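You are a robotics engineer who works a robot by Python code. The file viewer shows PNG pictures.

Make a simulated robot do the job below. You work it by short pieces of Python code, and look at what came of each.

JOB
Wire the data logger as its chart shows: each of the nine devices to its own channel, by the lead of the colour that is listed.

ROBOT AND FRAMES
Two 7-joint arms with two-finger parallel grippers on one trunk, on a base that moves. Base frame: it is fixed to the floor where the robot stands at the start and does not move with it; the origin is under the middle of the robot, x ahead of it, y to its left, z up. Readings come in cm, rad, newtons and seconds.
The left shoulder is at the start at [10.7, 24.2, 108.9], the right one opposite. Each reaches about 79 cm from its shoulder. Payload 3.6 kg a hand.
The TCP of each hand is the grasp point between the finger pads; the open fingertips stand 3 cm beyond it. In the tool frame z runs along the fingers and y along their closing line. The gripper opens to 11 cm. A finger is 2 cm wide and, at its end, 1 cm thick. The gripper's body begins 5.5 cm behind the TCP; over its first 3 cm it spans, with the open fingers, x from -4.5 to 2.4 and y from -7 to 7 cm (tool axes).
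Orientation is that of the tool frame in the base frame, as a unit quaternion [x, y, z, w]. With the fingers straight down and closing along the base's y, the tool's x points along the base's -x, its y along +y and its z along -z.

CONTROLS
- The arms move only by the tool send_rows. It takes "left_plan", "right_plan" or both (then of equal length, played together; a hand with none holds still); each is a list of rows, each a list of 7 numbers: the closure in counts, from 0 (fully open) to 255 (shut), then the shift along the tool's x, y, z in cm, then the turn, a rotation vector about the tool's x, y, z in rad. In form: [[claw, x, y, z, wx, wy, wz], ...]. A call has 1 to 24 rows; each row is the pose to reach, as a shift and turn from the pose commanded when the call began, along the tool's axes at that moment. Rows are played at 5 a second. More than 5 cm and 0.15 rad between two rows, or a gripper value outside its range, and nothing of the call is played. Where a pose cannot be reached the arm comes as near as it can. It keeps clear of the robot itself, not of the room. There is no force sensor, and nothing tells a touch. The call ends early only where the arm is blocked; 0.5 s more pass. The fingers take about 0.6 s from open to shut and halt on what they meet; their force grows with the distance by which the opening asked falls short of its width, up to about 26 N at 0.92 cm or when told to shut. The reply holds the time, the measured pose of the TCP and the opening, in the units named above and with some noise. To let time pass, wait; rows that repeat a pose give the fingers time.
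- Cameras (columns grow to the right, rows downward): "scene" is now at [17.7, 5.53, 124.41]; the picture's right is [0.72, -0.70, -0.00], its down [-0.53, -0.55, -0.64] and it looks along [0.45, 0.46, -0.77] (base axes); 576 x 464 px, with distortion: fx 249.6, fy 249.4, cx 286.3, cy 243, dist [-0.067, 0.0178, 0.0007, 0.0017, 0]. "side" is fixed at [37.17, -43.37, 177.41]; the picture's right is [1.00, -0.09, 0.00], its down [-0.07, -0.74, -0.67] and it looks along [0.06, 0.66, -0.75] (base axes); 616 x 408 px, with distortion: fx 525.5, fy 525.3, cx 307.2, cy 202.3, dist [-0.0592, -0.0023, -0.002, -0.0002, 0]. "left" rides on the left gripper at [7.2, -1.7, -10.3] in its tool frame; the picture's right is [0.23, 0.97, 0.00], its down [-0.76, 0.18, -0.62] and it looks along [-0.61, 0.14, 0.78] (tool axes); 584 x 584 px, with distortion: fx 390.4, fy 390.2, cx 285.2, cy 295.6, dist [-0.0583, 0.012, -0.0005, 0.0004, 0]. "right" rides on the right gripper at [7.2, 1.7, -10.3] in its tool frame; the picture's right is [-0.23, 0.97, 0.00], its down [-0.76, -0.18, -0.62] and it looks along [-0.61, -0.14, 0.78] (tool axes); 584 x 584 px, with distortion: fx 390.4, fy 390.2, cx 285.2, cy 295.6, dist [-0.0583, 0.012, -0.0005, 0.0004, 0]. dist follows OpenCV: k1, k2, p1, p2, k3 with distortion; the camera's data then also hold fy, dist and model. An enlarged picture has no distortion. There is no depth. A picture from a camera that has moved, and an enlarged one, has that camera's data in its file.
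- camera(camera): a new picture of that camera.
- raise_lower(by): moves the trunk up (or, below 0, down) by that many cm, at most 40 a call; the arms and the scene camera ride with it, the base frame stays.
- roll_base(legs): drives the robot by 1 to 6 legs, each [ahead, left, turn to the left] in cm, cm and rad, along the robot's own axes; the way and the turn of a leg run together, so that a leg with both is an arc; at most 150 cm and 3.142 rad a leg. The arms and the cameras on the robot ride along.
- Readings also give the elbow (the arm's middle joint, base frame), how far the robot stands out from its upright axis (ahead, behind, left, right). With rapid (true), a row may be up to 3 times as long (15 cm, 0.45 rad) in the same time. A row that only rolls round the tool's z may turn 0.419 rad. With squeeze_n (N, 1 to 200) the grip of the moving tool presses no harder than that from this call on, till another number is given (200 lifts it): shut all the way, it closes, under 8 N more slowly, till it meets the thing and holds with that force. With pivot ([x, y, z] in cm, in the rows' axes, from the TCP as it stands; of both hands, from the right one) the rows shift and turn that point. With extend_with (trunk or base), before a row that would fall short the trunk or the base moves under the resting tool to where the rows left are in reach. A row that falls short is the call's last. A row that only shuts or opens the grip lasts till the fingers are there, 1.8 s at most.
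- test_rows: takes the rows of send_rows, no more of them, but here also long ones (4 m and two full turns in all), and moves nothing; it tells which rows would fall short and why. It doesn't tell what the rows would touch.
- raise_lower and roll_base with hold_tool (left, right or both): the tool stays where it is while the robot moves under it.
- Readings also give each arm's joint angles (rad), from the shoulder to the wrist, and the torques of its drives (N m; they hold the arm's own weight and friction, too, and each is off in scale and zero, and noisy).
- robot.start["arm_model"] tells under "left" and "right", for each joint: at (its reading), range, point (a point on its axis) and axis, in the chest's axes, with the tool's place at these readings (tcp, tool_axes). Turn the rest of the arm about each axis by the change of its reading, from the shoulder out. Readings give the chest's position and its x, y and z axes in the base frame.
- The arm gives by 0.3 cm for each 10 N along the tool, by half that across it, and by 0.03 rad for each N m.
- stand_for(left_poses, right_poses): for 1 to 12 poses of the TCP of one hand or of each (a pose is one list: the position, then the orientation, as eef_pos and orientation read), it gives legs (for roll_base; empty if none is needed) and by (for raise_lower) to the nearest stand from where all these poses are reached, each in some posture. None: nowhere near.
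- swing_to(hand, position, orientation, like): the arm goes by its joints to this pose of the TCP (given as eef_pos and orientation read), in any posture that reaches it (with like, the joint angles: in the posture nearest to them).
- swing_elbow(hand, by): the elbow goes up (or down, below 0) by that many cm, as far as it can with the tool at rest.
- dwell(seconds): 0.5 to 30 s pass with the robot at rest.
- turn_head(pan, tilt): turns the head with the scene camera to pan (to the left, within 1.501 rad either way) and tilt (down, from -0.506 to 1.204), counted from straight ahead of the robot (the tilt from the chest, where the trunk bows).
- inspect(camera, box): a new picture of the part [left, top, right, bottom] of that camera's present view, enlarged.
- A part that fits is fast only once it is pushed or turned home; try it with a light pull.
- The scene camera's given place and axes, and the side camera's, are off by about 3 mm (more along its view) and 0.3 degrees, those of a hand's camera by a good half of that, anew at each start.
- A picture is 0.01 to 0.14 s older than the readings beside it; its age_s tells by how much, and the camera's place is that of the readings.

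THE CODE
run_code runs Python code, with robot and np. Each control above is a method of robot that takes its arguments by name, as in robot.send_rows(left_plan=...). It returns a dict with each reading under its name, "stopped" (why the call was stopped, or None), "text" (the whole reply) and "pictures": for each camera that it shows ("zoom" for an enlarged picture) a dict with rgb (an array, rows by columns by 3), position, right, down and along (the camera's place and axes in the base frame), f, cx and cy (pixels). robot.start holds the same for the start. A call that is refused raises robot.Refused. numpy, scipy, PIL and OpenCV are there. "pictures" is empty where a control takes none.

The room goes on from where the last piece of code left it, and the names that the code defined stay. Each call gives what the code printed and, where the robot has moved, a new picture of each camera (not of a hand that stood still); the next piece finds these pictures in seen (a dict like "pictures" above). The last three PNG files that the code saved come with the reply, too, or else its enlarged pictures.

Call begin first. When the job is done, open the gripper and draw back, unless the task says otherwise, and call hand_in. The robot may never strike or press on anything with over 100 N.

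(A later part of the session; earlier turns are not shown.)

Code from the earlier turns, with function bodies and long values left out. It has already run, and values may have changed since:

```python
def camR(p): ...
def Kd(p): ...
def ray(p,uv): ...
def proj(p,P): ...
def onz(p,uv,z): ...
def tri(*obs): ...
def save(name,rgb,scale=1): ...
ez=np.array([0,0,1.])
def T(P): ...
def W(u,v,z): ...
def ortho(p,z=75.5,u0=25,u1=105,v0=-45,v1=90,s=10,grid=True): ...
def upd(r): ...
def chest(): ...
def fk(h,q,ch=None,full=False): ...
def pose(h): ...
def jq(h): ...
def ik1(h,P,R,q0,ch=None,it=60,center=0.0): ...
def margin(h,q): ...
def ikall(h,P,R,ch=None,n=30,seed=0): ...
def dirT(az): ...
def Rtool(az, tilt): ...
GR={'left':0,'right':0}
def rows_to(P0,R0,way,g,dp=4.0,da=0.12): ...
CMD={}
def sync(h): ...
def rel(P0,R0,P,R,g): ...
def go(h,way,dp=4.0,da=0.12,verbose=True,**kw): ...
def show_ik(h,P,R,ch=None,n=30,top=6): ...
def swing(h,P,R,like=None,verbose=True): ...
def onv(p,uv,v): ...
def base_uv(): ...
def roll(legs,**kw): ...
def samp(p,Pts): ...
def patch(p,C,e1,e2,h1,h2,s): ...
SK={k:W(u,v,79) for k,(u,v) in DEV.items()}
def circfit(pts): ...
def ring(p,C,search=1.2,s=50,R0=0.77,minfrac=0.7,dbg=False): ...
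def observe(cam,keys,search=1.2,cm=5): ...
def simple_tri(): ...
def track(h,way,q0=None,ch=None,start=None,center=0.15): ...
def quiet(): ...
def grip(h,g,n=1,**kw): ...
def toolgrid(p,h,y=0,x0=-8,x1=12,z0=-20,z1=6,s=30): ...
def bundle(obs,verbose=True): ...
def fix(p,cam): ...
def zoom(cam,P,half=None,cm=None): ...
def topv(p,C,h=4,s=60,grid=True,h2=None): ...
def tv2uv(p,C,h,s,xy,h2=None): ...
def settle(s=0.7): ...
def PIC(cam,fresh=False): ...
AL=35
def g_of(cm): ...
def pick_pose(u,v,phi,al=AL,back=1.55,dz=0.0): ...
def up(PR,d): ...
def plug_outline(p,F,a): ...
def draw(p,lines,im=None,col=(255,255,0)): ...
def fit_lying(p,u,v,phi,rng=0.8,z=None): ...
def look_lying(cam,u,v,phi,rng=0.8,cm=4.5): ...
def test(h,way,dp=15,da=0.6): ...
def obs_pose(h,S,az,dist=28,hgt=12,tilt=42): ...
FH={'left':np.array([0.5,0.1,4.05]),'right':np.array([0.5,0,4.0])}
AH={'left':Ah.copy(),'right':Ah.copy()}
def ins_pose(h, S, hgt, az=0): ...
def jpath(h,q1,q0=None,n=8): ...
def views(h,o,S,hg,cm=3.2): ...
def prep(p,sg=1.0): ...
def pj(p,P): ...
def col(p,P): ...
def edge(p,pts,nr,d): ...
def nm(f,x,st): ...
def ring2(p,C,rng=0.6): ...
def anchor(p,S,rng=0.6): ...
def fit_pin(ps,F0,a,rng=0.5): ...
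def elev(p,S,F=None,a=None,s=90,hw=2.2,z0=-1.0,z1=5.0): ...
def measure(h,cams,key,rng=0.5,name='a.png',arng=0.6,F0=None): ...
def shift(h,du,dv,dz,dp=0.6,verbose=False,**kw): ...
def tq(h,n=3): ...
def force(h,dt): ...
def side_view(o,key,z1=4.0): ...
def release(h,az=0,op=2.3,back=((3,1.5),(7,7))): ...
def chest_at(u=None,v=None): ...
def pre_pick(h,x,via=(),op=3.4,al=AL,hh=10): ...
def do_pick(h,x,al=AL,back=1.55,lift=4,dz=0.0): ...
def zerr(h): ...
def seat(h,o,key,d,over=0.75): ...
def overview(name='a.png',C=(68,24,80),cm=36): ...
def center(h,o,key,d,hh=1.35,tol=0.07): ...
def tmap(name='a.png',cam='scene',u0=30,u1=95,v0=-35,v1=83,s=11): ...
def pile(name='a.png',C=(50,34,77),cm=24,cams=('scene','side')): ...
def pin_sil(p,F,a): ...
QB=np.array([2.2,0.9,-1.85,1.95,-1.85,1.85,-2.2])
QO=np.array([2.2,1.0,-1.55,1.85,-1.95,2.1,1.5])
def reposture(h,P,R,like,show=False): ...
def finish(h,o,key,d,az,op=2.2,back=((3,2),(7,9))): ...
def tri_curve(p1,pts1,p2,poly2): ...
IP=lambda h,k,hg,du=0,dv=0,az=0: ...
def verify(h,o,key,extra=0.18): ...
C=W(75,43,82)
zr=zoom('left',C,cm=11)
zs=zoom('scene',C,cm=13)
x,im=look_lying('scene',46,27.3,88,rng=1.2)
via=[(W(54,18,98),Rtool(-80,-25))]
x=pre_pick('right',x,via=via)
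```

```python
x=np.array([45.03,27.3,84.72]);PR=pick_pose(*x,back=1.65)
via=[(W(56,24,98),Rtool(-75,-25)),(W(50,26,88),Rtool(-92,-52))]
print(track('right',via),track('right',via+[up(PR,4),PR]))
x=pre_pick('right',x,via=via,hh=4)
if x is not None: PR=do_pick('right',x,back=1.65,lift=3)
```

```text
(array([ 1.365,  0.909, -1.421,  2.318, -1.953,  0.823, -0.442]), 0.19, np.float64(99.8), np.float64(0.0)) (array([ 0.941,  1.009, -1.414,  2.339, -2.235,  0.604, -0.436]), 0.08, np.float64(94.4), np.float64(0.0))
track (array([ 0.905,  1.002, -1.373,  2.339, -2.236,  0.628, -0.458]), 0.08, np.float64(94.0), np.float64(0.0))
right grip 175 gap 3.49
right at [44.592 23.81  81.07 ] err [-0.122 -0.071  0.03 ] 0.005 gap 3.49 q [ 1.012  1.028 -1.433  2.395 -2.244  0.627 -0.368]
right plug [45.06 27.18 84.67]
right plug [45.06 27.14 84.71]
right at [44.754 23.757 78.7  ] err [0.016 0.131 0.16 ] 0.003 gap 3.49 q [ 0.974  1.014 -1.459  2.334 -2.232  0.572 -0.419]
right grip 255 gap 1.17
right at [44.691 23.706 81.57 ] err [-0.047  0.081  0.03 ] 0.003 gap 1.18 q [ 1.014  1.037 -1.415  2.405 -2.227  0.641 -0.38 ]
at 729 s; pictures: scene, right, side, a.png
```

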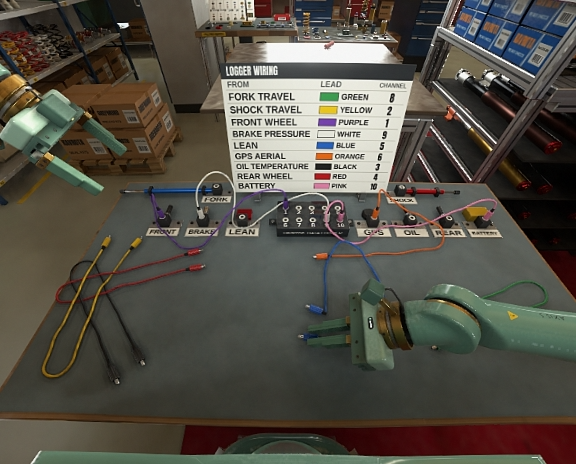

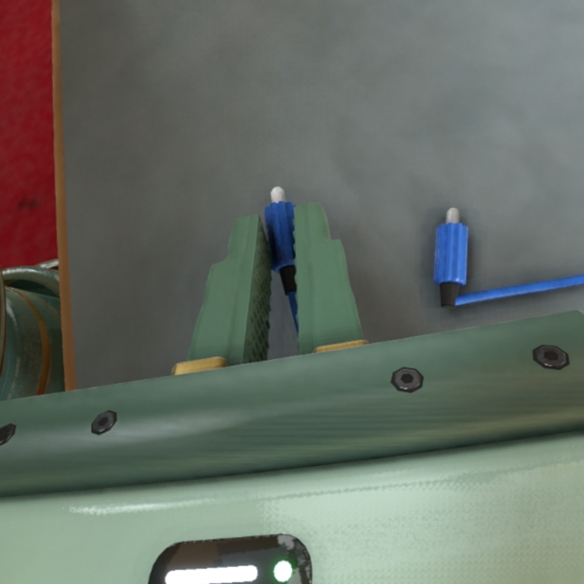

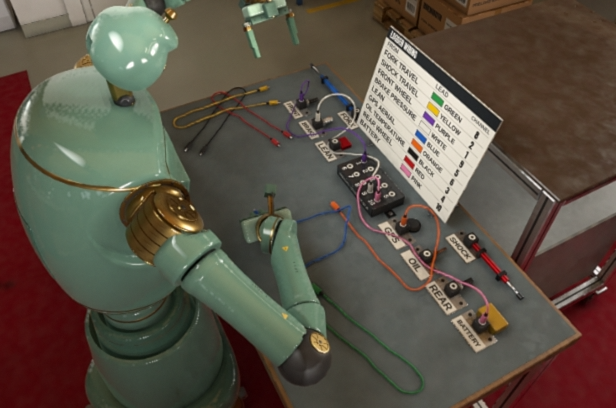

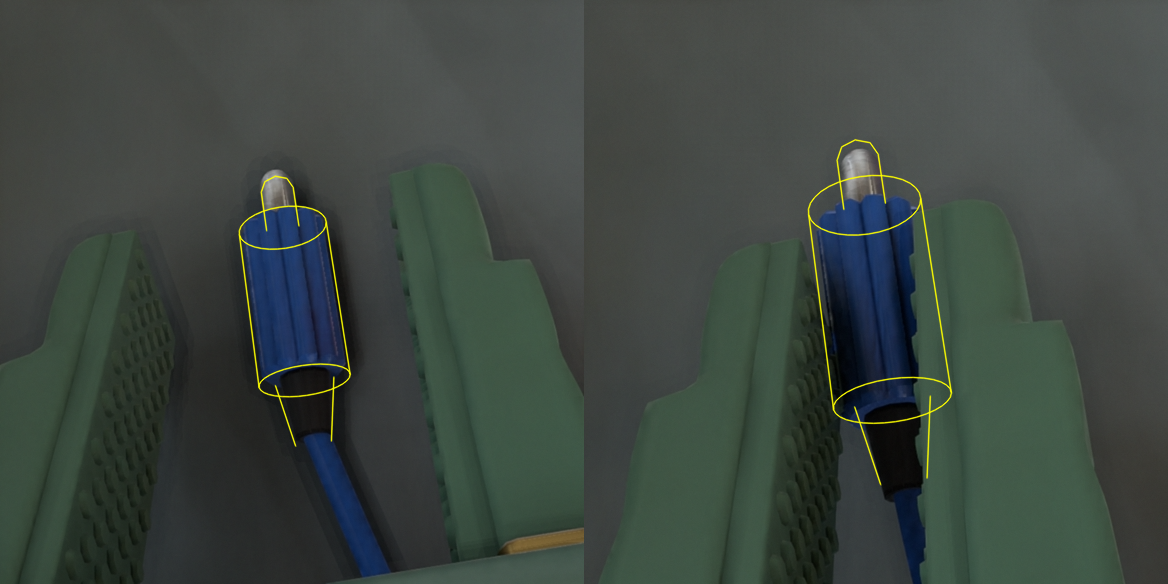

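```python
way=[(W(50,28,88),Rtool(-90,-50)),(W(54,38,97),Rtool(-55,-5)),(W(60,42,93),Rtool(-5,33)),IP('right','LEAN',3.5,-9),IP('right','LEAN',1.9,-4.5)]
print(track('right',way+[IP('right','LEAN',0)]))
go('right',way,dp=1.6,da=0.1)
OP=obs_pose('left',SK['LEAN'],-72,31,17,40);print(track('left',[OP]),T(OP[0]))
go('left',[OP],dp=2)
go('right',IP('right','LEAN',1.9,0),dp=0.6)
overview('b.png',(66,34,80),cm=26)
d=measure('right',['right','left'],'LEAN')
```

```text
(array([ 1.835, -0.288, -2.036,  0.992, -2.297,  1.255, -1.97 ]), 0.11, np.float64(96.0), np.float64(0.0))
right at [69.245 42.014 84.45 ] err [0.006 0.034 0.016] 0.004 gap 1.17 q [ 1.979 -0.276 -2.119  1.251 -2.244  1.26  -1.749]
(array([ 1.625,  1.032, -1.351,  1.422, -1.509,  1.405,  1.754]), 1.09, np.float64(106.2), np.float64(0.0)) [71.416 60.445 92.568]
left at [71.391 60.46  92.53 ] err [-0.025  0.015 -0.038] 0.007 gap 11.02 q [ 1.616  1.026 -1.346  1.41  -1.51   1.408  1.744]
right at [73.799 42.145 84.54 ] err [0.06  0.165 0.106] 0.004 gap 1.17 q [ 1.911 -0.307 -2.114  1.009 -2.169  1.201 -1.932]
offset [0.15 0.06 2.05] score 1.41 model [0.05 0.15 2.02] anch [(array([-0.11, -0.05,  0.  ]), np.float64(1.007), np.float64(2.43)), (array([-0.03,  0.2 ,  0.  ]), np.float64(1.003), np.float64(1.56))]
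at 741 s; pictures: scene, right, left, side, b.png, a.png
```

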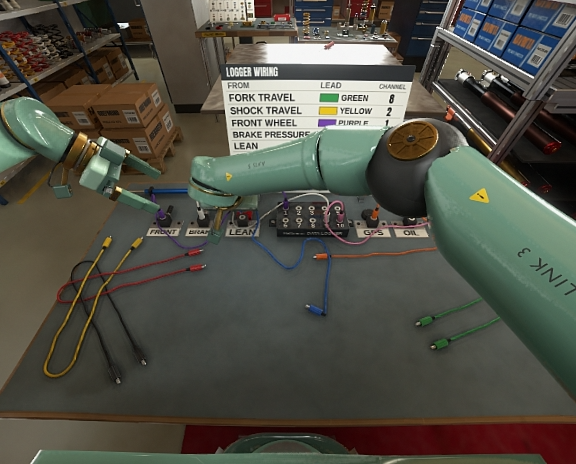

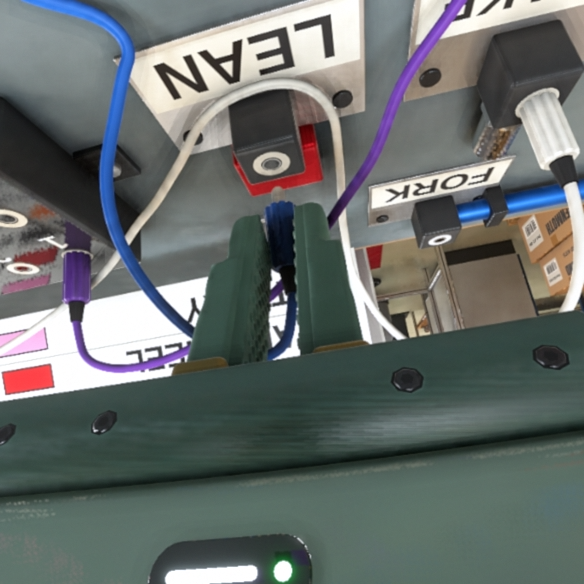

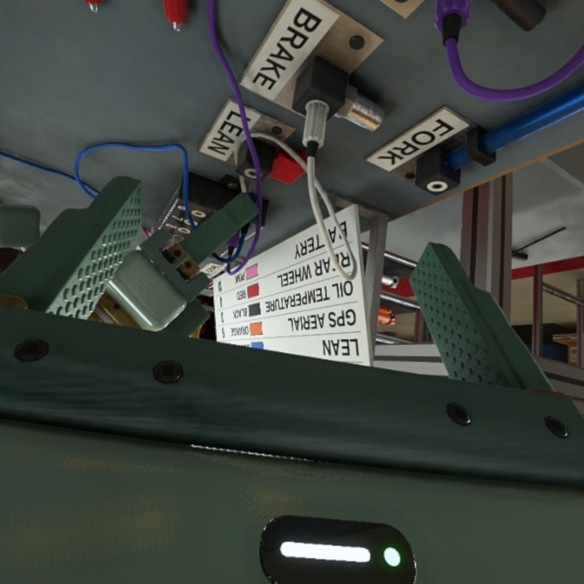

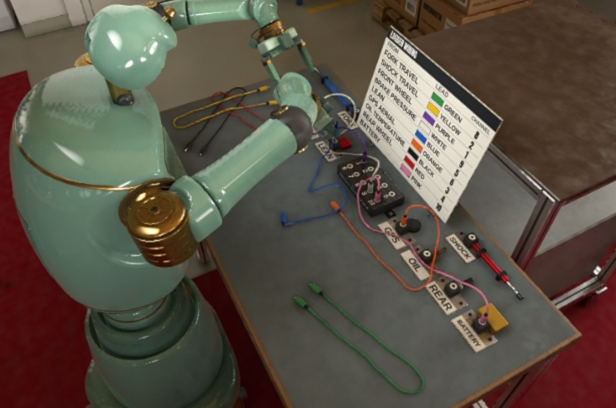

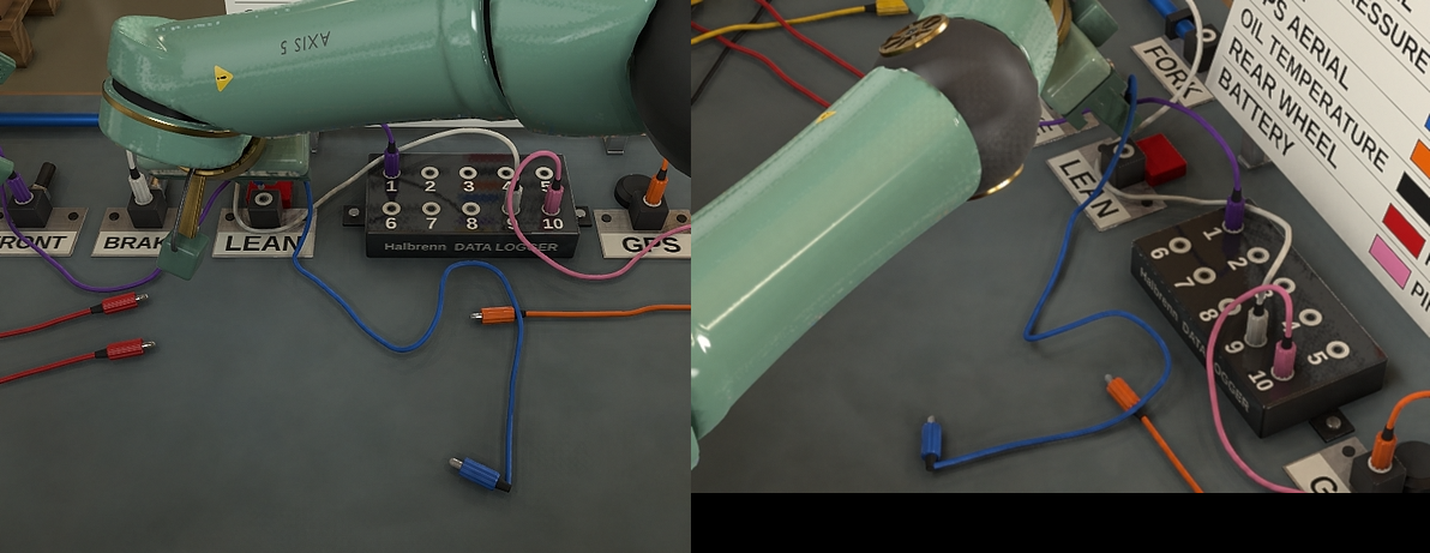

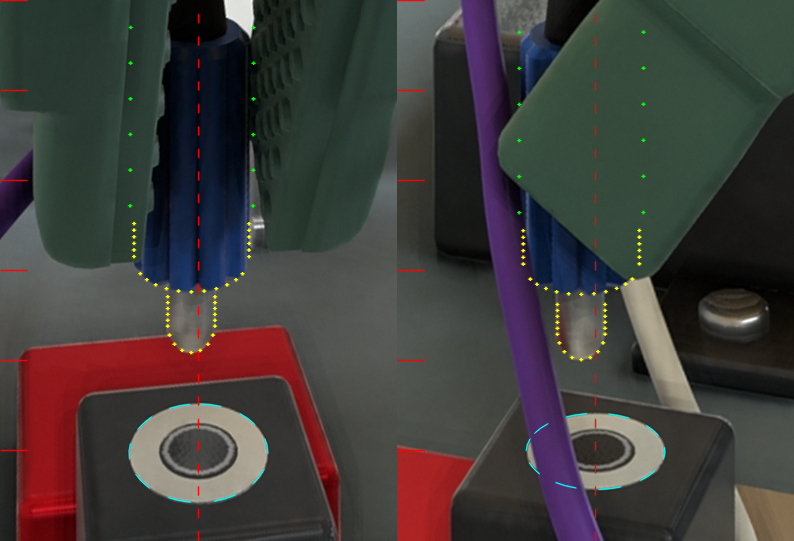

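```python
finish('right','left','LEAN',d,0,back=((3,1.5),(8,9)))
```

```text
offset [ 0.06 -0.01  1.36] score 1.51 model [-0.12  0.02  1.22] anch [(array([-0.03,  0.03,  0.  ]), np.float64(1.004), np.float64(2.04)), (array([-0.03,  0.19,  0.  ]), np.float64(1.007), np.float64(1.21))]
 asked 0.45 face at 0.74 gap 1.18
 asked -0.55 face at 0.03 gap 1.18
 asked -0.75 face at 0.03 gap 1.18
 asked 0.24 face at 0.04 gap 1.18
SEATED
right grip 203 gap 2.27
right at [65.618 41.948 91.6  ] err [0.09  0.022 0.17 ] 0.003 gap 2.27 q [ 2.129 -0.209 -1.974  1.452 -2.253  1.443 -1.78 ]
at 753 s; pictures: scene, right, side, b.png, a.png
```

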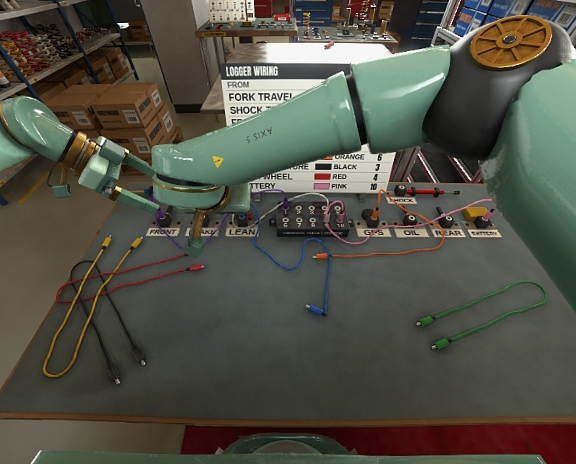

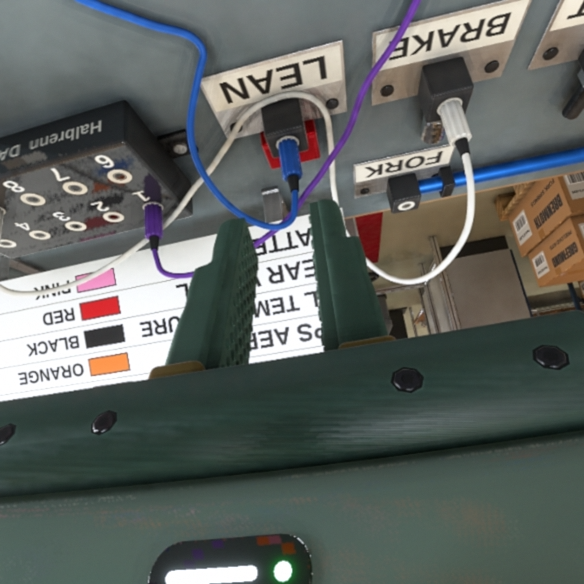

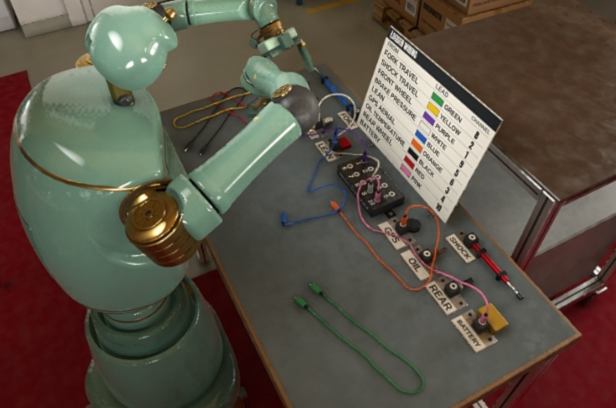

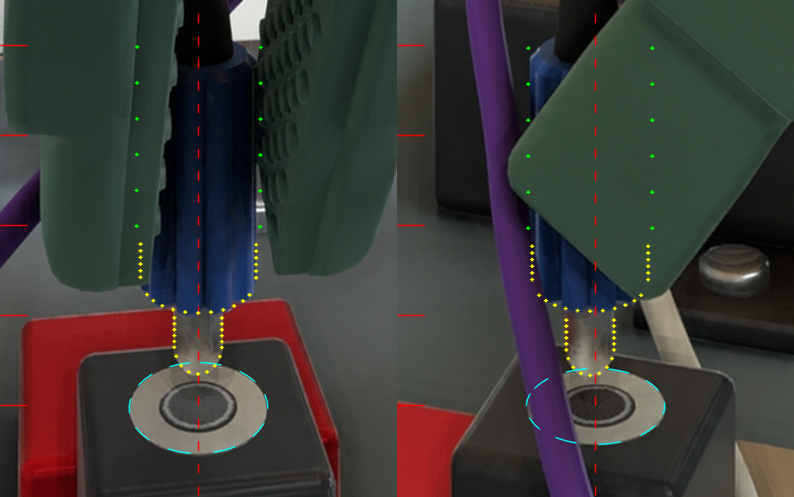

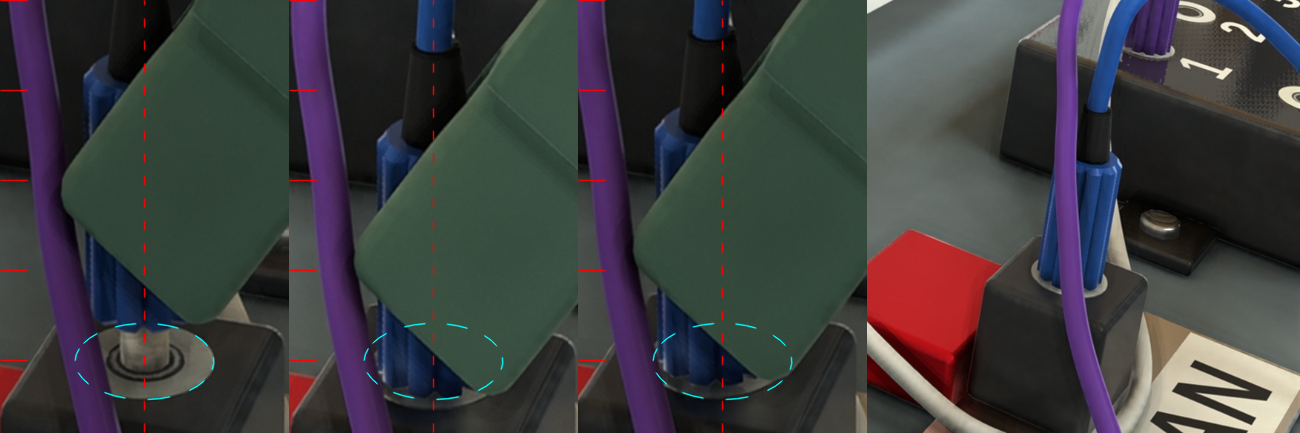

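```python
go('right',[(W(60,38,100),Rtool(-20,20)),(W(58,20,102),Rtool(-50,0))])
go('left',[(W(66,66,102),Rtool(-75,25)),(W(62,72,105),Rtool(-80,15))])
roll([[0,-10,-0.004]])
x,im=look_lying('scene',52,25,65,rng=1.4);save('b.png',im)
PR=pick_pose(*x,back=1.65)
via=[(W(56,20,96),Rtool(-90,-30))]
print(track('right',via+[up(PR,7),PR]))
r=test('right',via+[up(PR,7),PR])
```

```text
right at [ 57.945  20.218 101.96 ] err [-0.055  0.218 -0.04 ] 0.005 gap 2.27 q [ 2.269  0.524 -1.73   1.869 -1.768  1.852 -1.548]
left at [ 61.989  71.792 105.03 ] err [-0.011 -0.208  0.03 ] 0.009 gap 11.02 q [ 2.084  1.211 -1.527  1.52  -2.004  2.169  1.368]
base (array([11.155, 19.488]), np.float64(0.002935746031829556)) t 758.0
scene plug [51.91 25.56 62.93]
(array([ 0.651,  0.563, -1.142,  2.206, -2.842,  1.019, -0.013]), 0.02, np.float64(85.1), np.float64(8.0))
every row is in reach
at 759 s; pictures: scene, right, left, side, b.png
```

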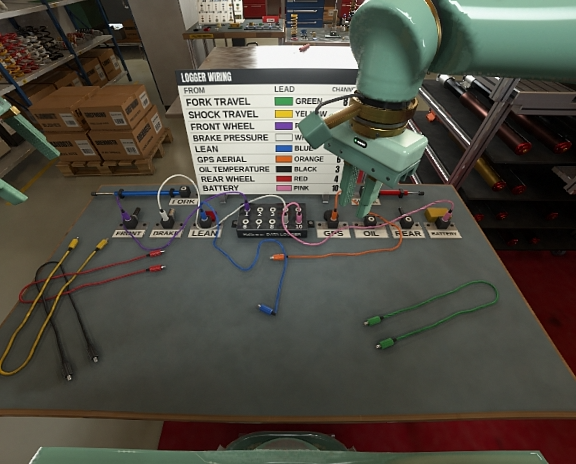

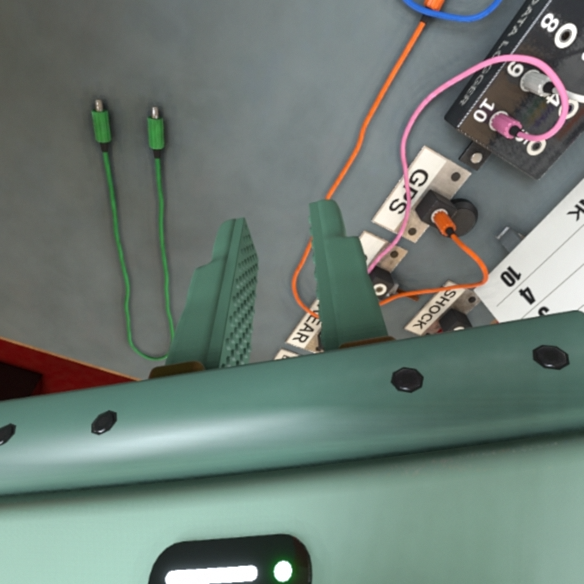

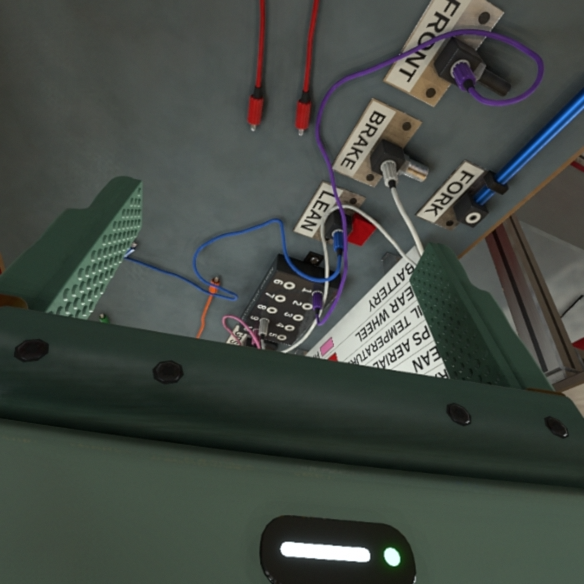

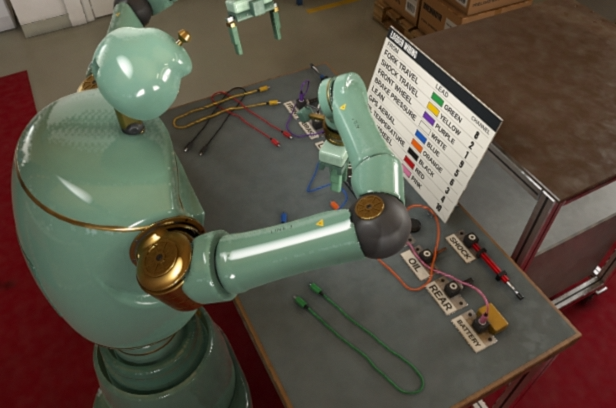

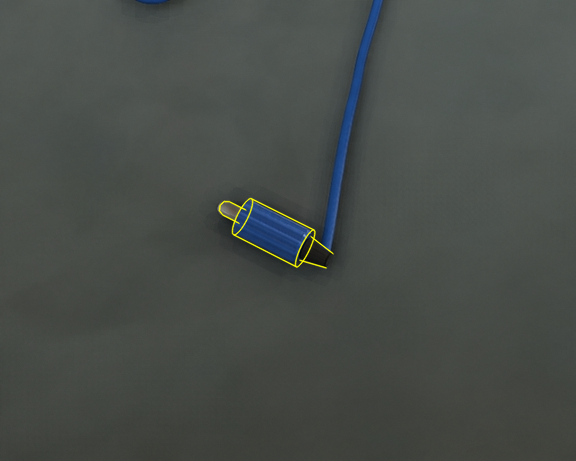

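```python
for bv in(19.5,10,30):
    ch=chest_at(v=bv);print('base',bv);o=show_ik('right',*PR,ch=ch,top=4)
for ph in(70,78):
    print(ph,track('right',via+[up(pick_pose(x[0],x[1],ph,back=1.65),6),pick_pose(x[0],x[1],ph,back=1.65)]))
```

```text
base 19.5
right [ 1.21   0.621 -1.746  2.199  0.363 -0.843 -1.983] m 0.31 elbow [ 44. -20.  94.] wrist [43.  9. 89.]
right [-0.027 -0.211 -0.344  2.199  0.92  -1.633  2.785] m 0.19 elbow [16.  3. 80.] wrist [43.  9. 89.]
right [ 1.685  0.425 -2.264  2.199  2.712  0.862  1.448] m 0.15 elbow [ 50. -15. 105.] wrist [43.  9. 89.]
base 10
right [ 0.918  0.302 -1.444  2.005  0.524 -1.059 -2.253] m 0.51 elbow [ 41. -20.  87.] wrist [43.  9. 89.]
right [ 1.188  0.3   -1.711  2.005  0.433 -0.991 -1.921] m 0.51 elbow [ 46. -20.  92.] wrist [43.  9. 89.]
right [ 0.005 -0.345 -0.548  2.005  0.621 -1.451  2.805] m 0.06 elbow [17. -2. 81.] wrist [43.  9. 89.]
base 30
right [ 1.293  0.983 -1.852  2.298  0.254 -0.529 -2.098] m 0.22 elbow [ 38. -18. 100.] wrist [43.  9. 89.]
right [ 0.224  0.694 -0.592  2.298 -2.609  1.025 -0.553] m 0.22 elbow [ 24. -12.  85.] wrist [43.  9. 89.]
right [ 1.721  0.823 -2.359  2.297  2.591  0.586  1.475] m 0.21 elbow [ 44. -15. 106.] wrist [43.  9. 89.]
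right [-0.025  0.04  -0.105  2.297  1.29  -1.703  2.813] m 0.19 elbow [16.  5. 79.] wrist [43.  9. 89.]
70 (array([ 0.806,  0.621, -1.253,  2.155, -2.779,  0.874, -0.052]), 0.07, np.float64(87.8), np.float64(0.0))
78 (array([ 0.989,  0.658, -1.396,  2.089, -2.489,  0.719, -0.167]), 0.3, np.float64(91.1), np.float64(0.0))
at 759 s; pictures: none, as the robot has not moved
```

```python
def virt(x,dphi):
    c=W(x[0],x[1],0)-1.85*dirT(x[2]);f=T(c+1.85*dirT(x[2]+dphi));return np.array([f[0],f[1],x[2]+dphi])
def pick2(h,x,via=(),dphi=0,op=3.4,al=AL,hh=8,back=1.65,lift=4,regrip=False):
    PR=pick_pose(*virt(x,dphi),al=al,back=back);way=list(via)+[up(PR,hh),up(PR,2.5)]
    t=track(h,way+[PR]);print('track',t)
    if t[3]>0.3: print('NOT MOVING');return None
    if GR[h]!=g_of(op): grip(h,g_of(op))
    if not go(h,way): return None
    x,im=look_lying(h,*x)
    go(h,up(pick_pose(*virt(x,dphi),al=al,back=back),0.9),dp=1,verbose=False)
    x,im=look_lying(h,*x,rng=0.4)
    PR=pick_pose(*virt(x,dphi),al=al,back=back)
    go(h,PR,dp=0.45)
    if dphi:
        for cm in(2.4,1.9,1.5): grip(h,g_of(cm))
    gap=grip(h,255,n=2)
    go(h,up(PR,lift),dp=1.0)
    a=np.radians(al);AH[h]=np.array([np.sin(a),0,np.cos(a)])
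    FH[h]=np.array([-1,0,3.])+(back+0.12)*AH[h]+0.65*np.array([np.cos(a),0,-np.sin(a)])
    settle();P,R=pose(h);z1=zoom(h,P+R@(FH[h]-1.2*AH[h]),cm=3.5)
    save('a.png',np.hstack([im,draw(z1,plug_outline(z1,P+R@FH[h],R@AH[h]))]),0.8)
    return PR
PR=pick2('right',x,via=via,dphi=13,hh=6)
```

```text
track (array([ 0.924,  0.648, -1.347,  2.117, -2.589,  0.773, -0.129]), 0.26, np.float64(89.9), np.float64(0.0))
right grip 175 gap 3.46
right at [50.587 22.277 81.21 ] err [-0.067 -0.001  0.17 ] 0.004 gap 3.46 q [ 1.059  0.668 -1.44   2.171 -2.613  0.759  0.014]
right plug [51.86 25.62 63.58]
right plug [51.86 25.4  63.59]
right at [50.641 22.385 78.89 ] err [-0.005  0.283  0.35 ] 0.005 gap 3.46 q [ 1.04   0.66  -1.482  2.108 -2.606  0.681  0.003]
right grip 198 gap 2.48
right grip 210 gap 1.97
right grip 219 gap 1.58
right grip 255 gap 1.16
right at [50.631 22.088 82.84 ] err [-0.014 -0.014  0.3  ] 0.007 gap 1.16 q [ 1.101  0.677 -1.44   2.199 -2.583  0.782  0.019]
at 771 s; pictures: scene, right, side, a.png
```

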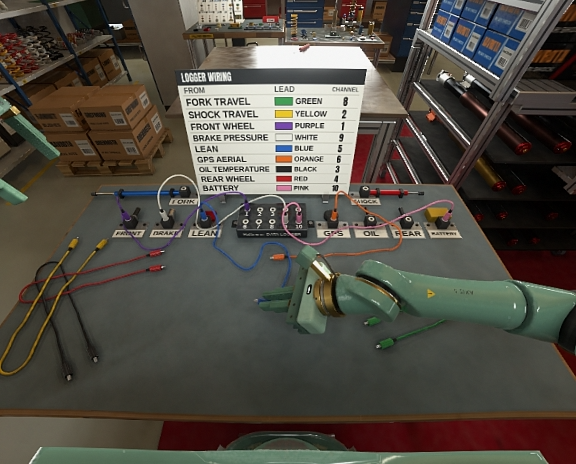

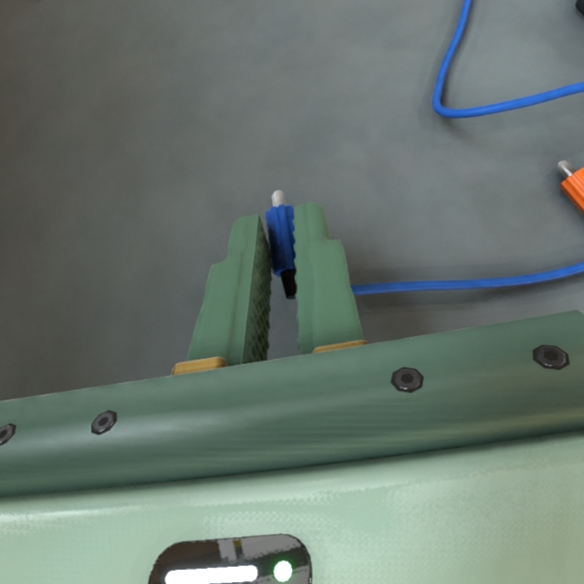

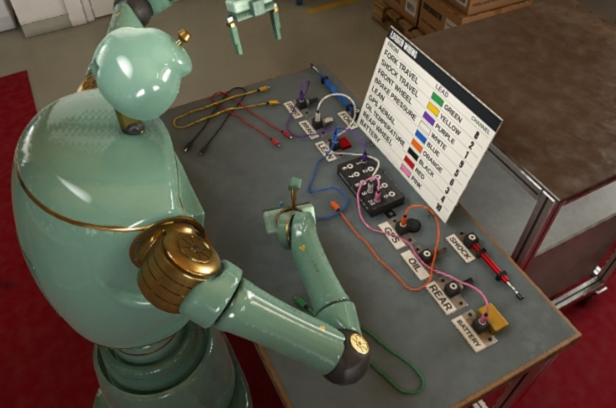

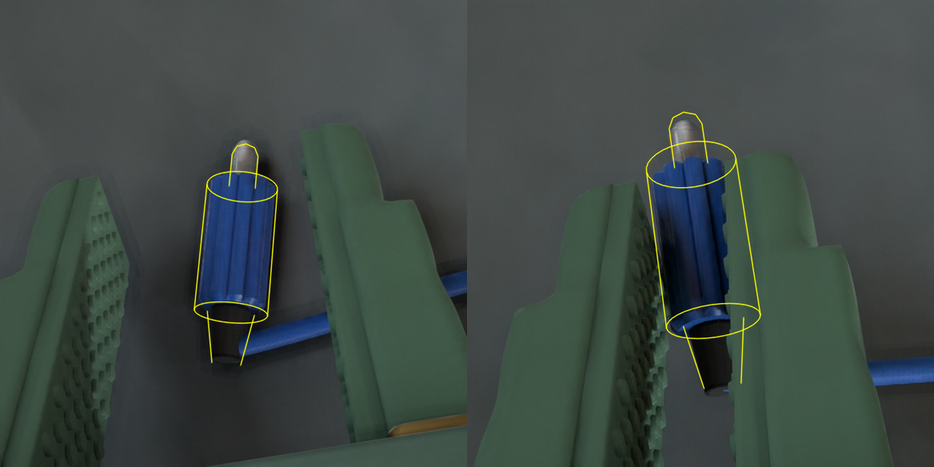

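```python
def go_exact(h,PR,dp=0.45,tol=0.1):
    go(h,PR,dp=dp,verbose=False);settle(0.5)
    for i in range(2):
        e=pose(h)[0]-PR[0]
        if np.abs(e).max()<tol: break
        e=np.clip(e,-0.3,0.3);go(h,(CMD[h][0]-e,CMD[h][1]),verbose=False);settle(0.5)
    print(h,'exact err',T(pose(h)[0]-PR[0]).round(2))
go('right',up(PR,0.1),dp=0.8)
grip('right',g_of(3.0),n=2)
xv=virt(x,13)
x,im=look_lying('right',*xv,rng=0.5)
PR=pick_pose(*x,back=1.65)
go_exact('right',PR)
grip('right',255,n=2)
go('right',up(PR,4),dp=1)
settle();P,R=pose('right');z1=zoom('right',P+R@(FH['right']-1.2*AH['right']),cm=3.5)
save('a.png',np.hstack([im,draw(z1,plug_outline(z1,P+R@FH['right'],R@AH['right']))]),0.8)
```

```text
right at [50.537 22.34  78.89 ] err [-0.109  0.238  0.25 ] 0.007 gap 1.16 q [ 1.023  0.661 -1.463  2.11  -2.601  0.691 -0.017]
right grip 185 gap 3.08
right plug [51.46 25.76 74.25]
right exact err [0.09 0.05 0.05]
right grip 255 gap 1.17
right at [50.425 22.437 82.81 ] err [-0.079  0.078  0.27 ] 0.005 gap 1.17 q [ 1.059  0.665 -1.415  2.217 -2.674  0.827  0.07 ]
at 780 s; pictures: scene, side, a.png
```

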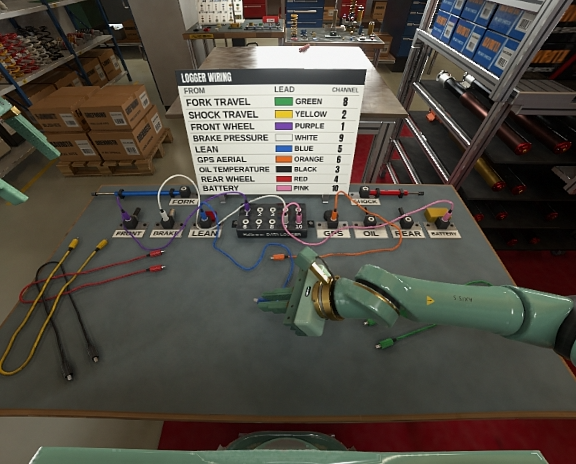

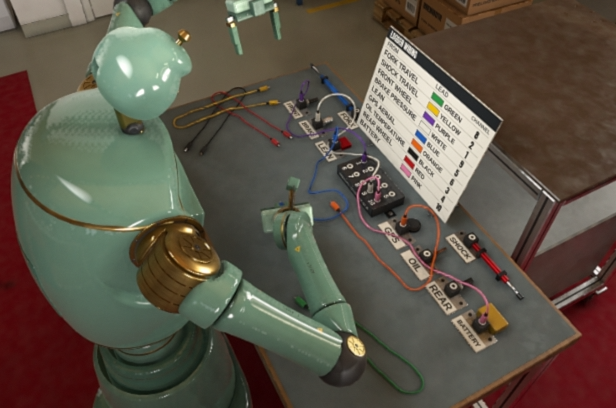

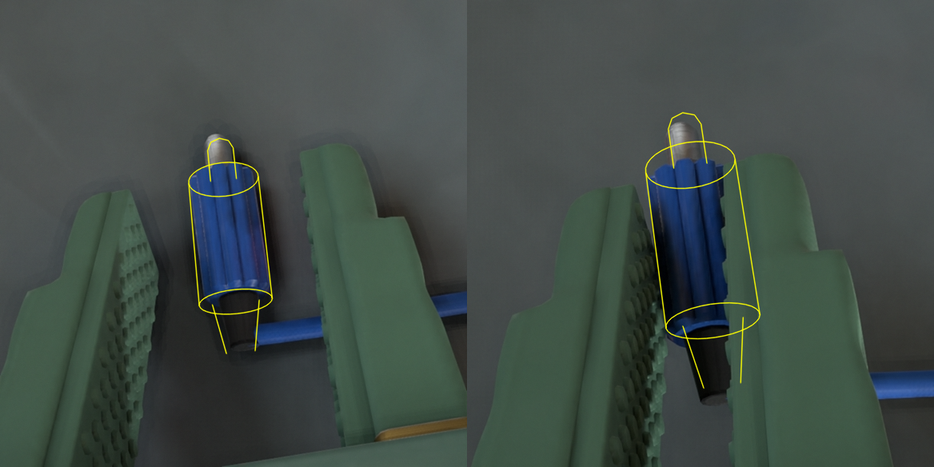

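```python
way=[(W(54,22,92),Rtool(-92,-45)),(W(60,16,108),Rtool(-60,-5)),(W(68,12,117),Rtool(-15,28)),(W(81,10,117),Rtool(-10,35)),(W(84,15,105),Rtool(-10,35)),IP('right',5,12,4.5,0,-10)]
print(track('right',way+[IP('right',5,0,0,0,-12)]))
go('right',way[:4],dp=1.6,da=0.1);overview('a.png',(76,26,92),cm=30)
```

```text
(array([ 1.888,  0.038, -2.11 ,  1.273, -2.352,  1.253, -1.79 ]), 0.3, np.float64(96.1), np.float64(0.0))
right at [ 80.837  10.067 117.13 ] err [-0.163  0.067  0.13 ] 0.004 gap 1.17 q [ 2.381  0.15  -1.89   0.965 -1.963  1.632 -2.665]
at 789 s; pictures: scene, right, side, a.png
```

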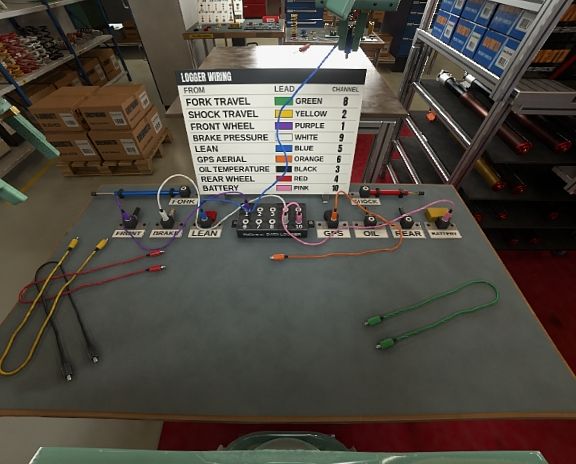

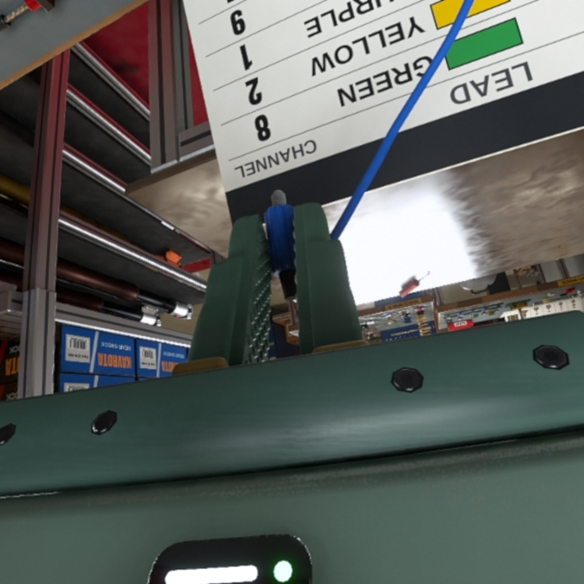

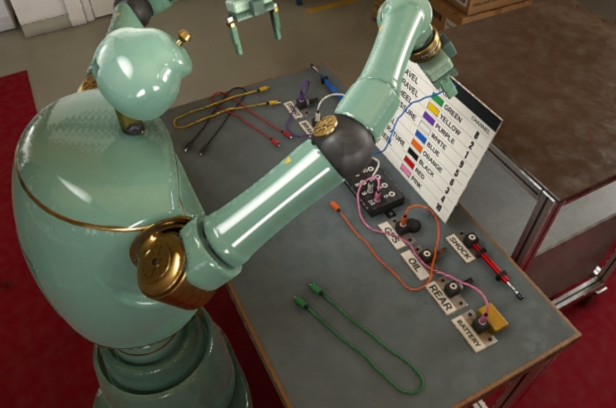

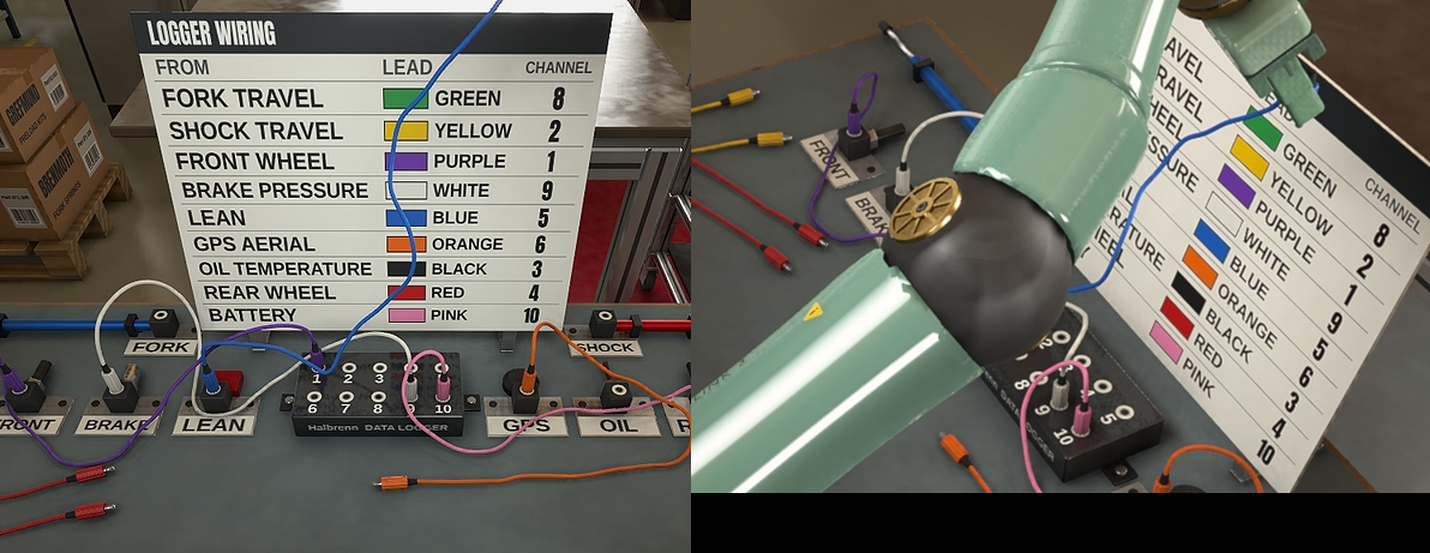

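```python
way=[(W(78,14,124),Rtool(0,55)),(W(82,18,129),Rtool(10,75)),(W(88,18,127),Rtool(12,80))]
for i in range(1,4): print(track('right',way[:i]))
r=test('right',way)
```

```text
(array([ 2.529,  0.24 , -1.856,  1.308, -2.118,  1.408, -2.412]), 0.44, np.float64(127.7), np.float64(0.0))
(array([ 2.493,  0.199, -1.864,  1.242, -2.3  ,  1.027, -2.216]), 0.44, np.float64(127.7), np.float64(0.0))
(array([ 2.37 ,  0.122, -1.913,  1.012, -2.322,  0.777, -2.161]), 0.44, np.float64(125.9), np.float64(0.0))
every row is in reach
at 789 s; pictures: scene, side
```

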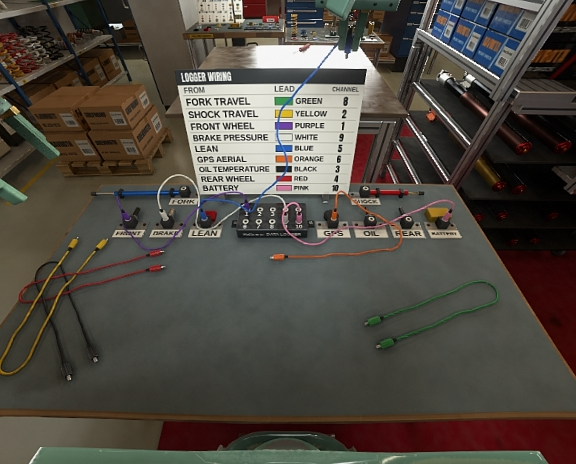

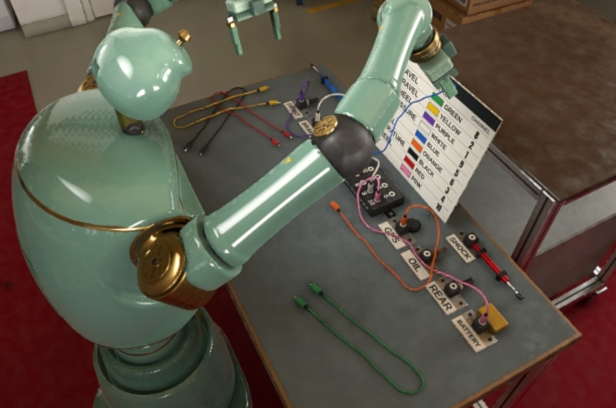

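```python
go('right',way,dp=1.0,da=0.08)
zs=zoom('scene',W(78,30,90),cm=18);zl=zoom('left',W(78,32,88),cm=16)
save('a.png',np.hstack([np.pad(zs['rgb'],((0,584-zs['rgb'].shape[0]),(0,0),(0,0))),np.pad(zl['rgb'][::-1,::-1],((0,584-zl['rgb'].shape[0]),(0,0),(0,0)))]))
```

```text
right at [ 87.898  18.066 127.02 ] err [-0.102  0.066  0.02 ] 0.002 gap 1.17 q [ 2.292  0.152 -1.759  1.03  -2.45   0.859 -2.238]
at 796 s; pictures: scene, right, side, a.png
```

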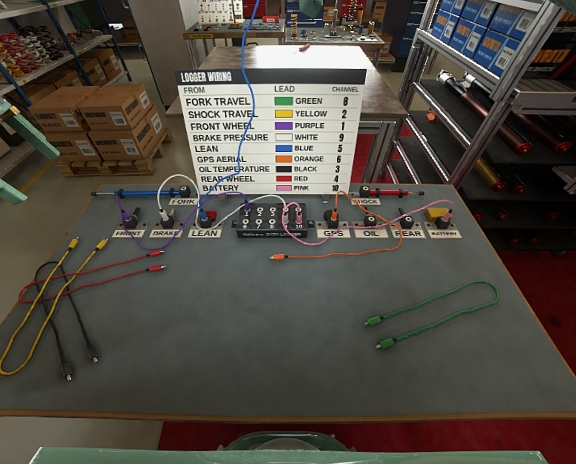

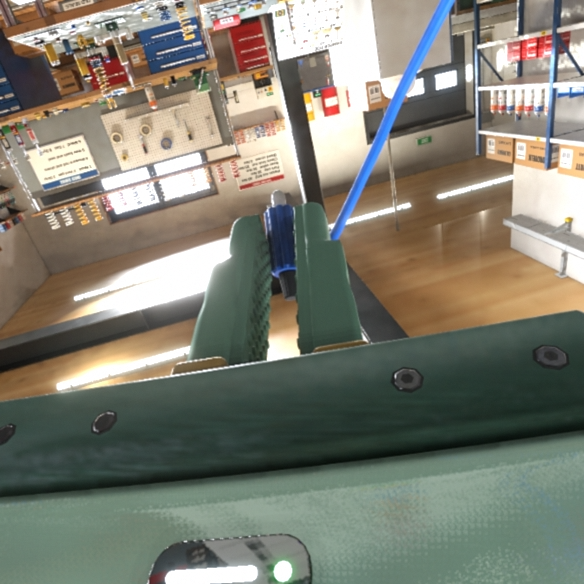

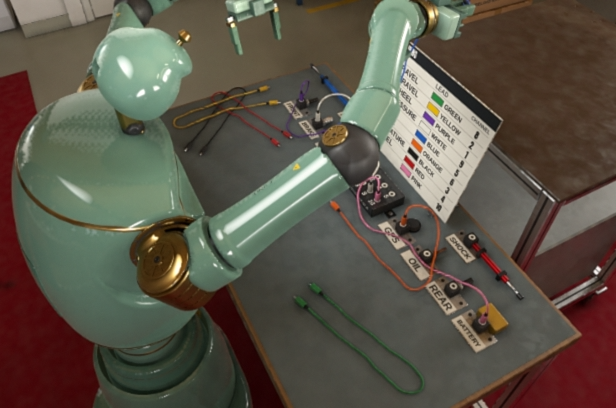

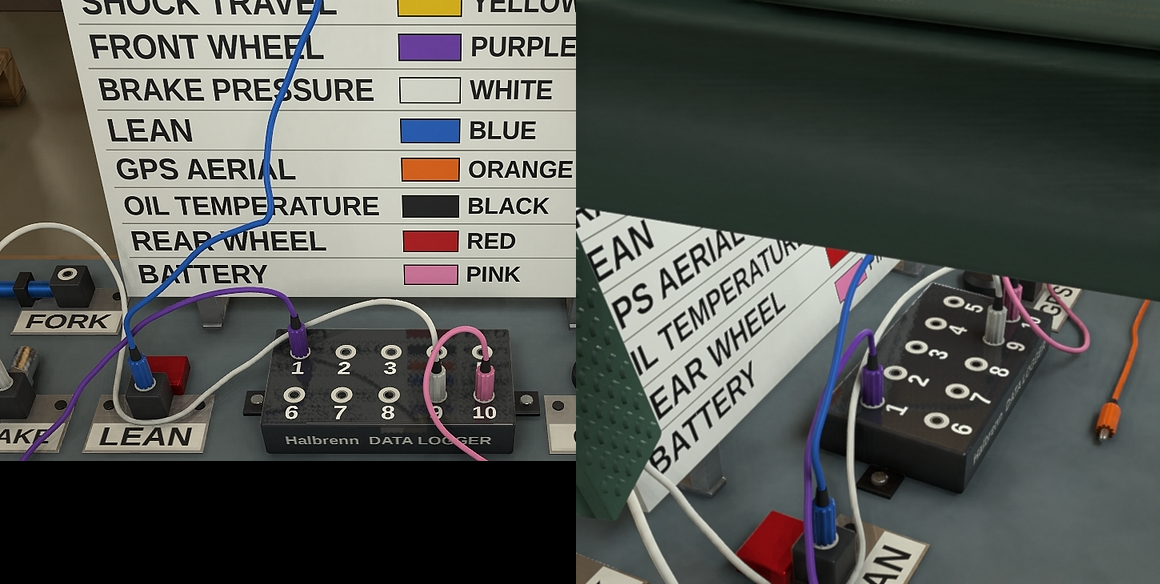

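```python
way=[(W(88,20,118),Rtool(5,68)),(W(85.5,20,109),Rtool(-5,45)),(W(83.5,19,100),Rtool(-10,35))]
print(track('right',way))
go('left',[(W(68,60,104),Rtool(-80,35))])
go('right',way,dp=1.0,da=0.08)
def two(name,C,c1,c2,cm1,cm2):
    ims=[]
    for c,cm in((c1,cm1),(c2,cm2)):
        a=zoom(c,W(*C),cm=cm)['rgb'];a=a[::-1,::-1] if c in('left','right') else a
        ims.append(np.pad(a,((0,584-a.shape[0]),(0,0),(0,0))))
    save(name,np.hstack(ims))
two('a.png',(79,28,86),'scene','left',18,14)
```

```text
(array([ 2.076, -0.083, -1.956,  0.833, -2.046,  1.39 , -2.38 ]), 0.29, np.float64(117.2), np.float64(0.0))
left at [ 67.897  59.966 104.42 ] err [-0.103 -0.034  0.42 ] 0.006 gap 11.02 q [ 1.904  1.096 -1.398  1.204 -1.698  1.997  1.29 ]
right at [ 83.384  19.102 100.09 ] err [-0.116  0.102  0.09 ] 0.004 gap 1.17 q [ 2.059 -0.066 -1.894  0.85  -2.126  1.428 -2.388]
at 805 s; pictures: scene, right, left, side, a.png
```

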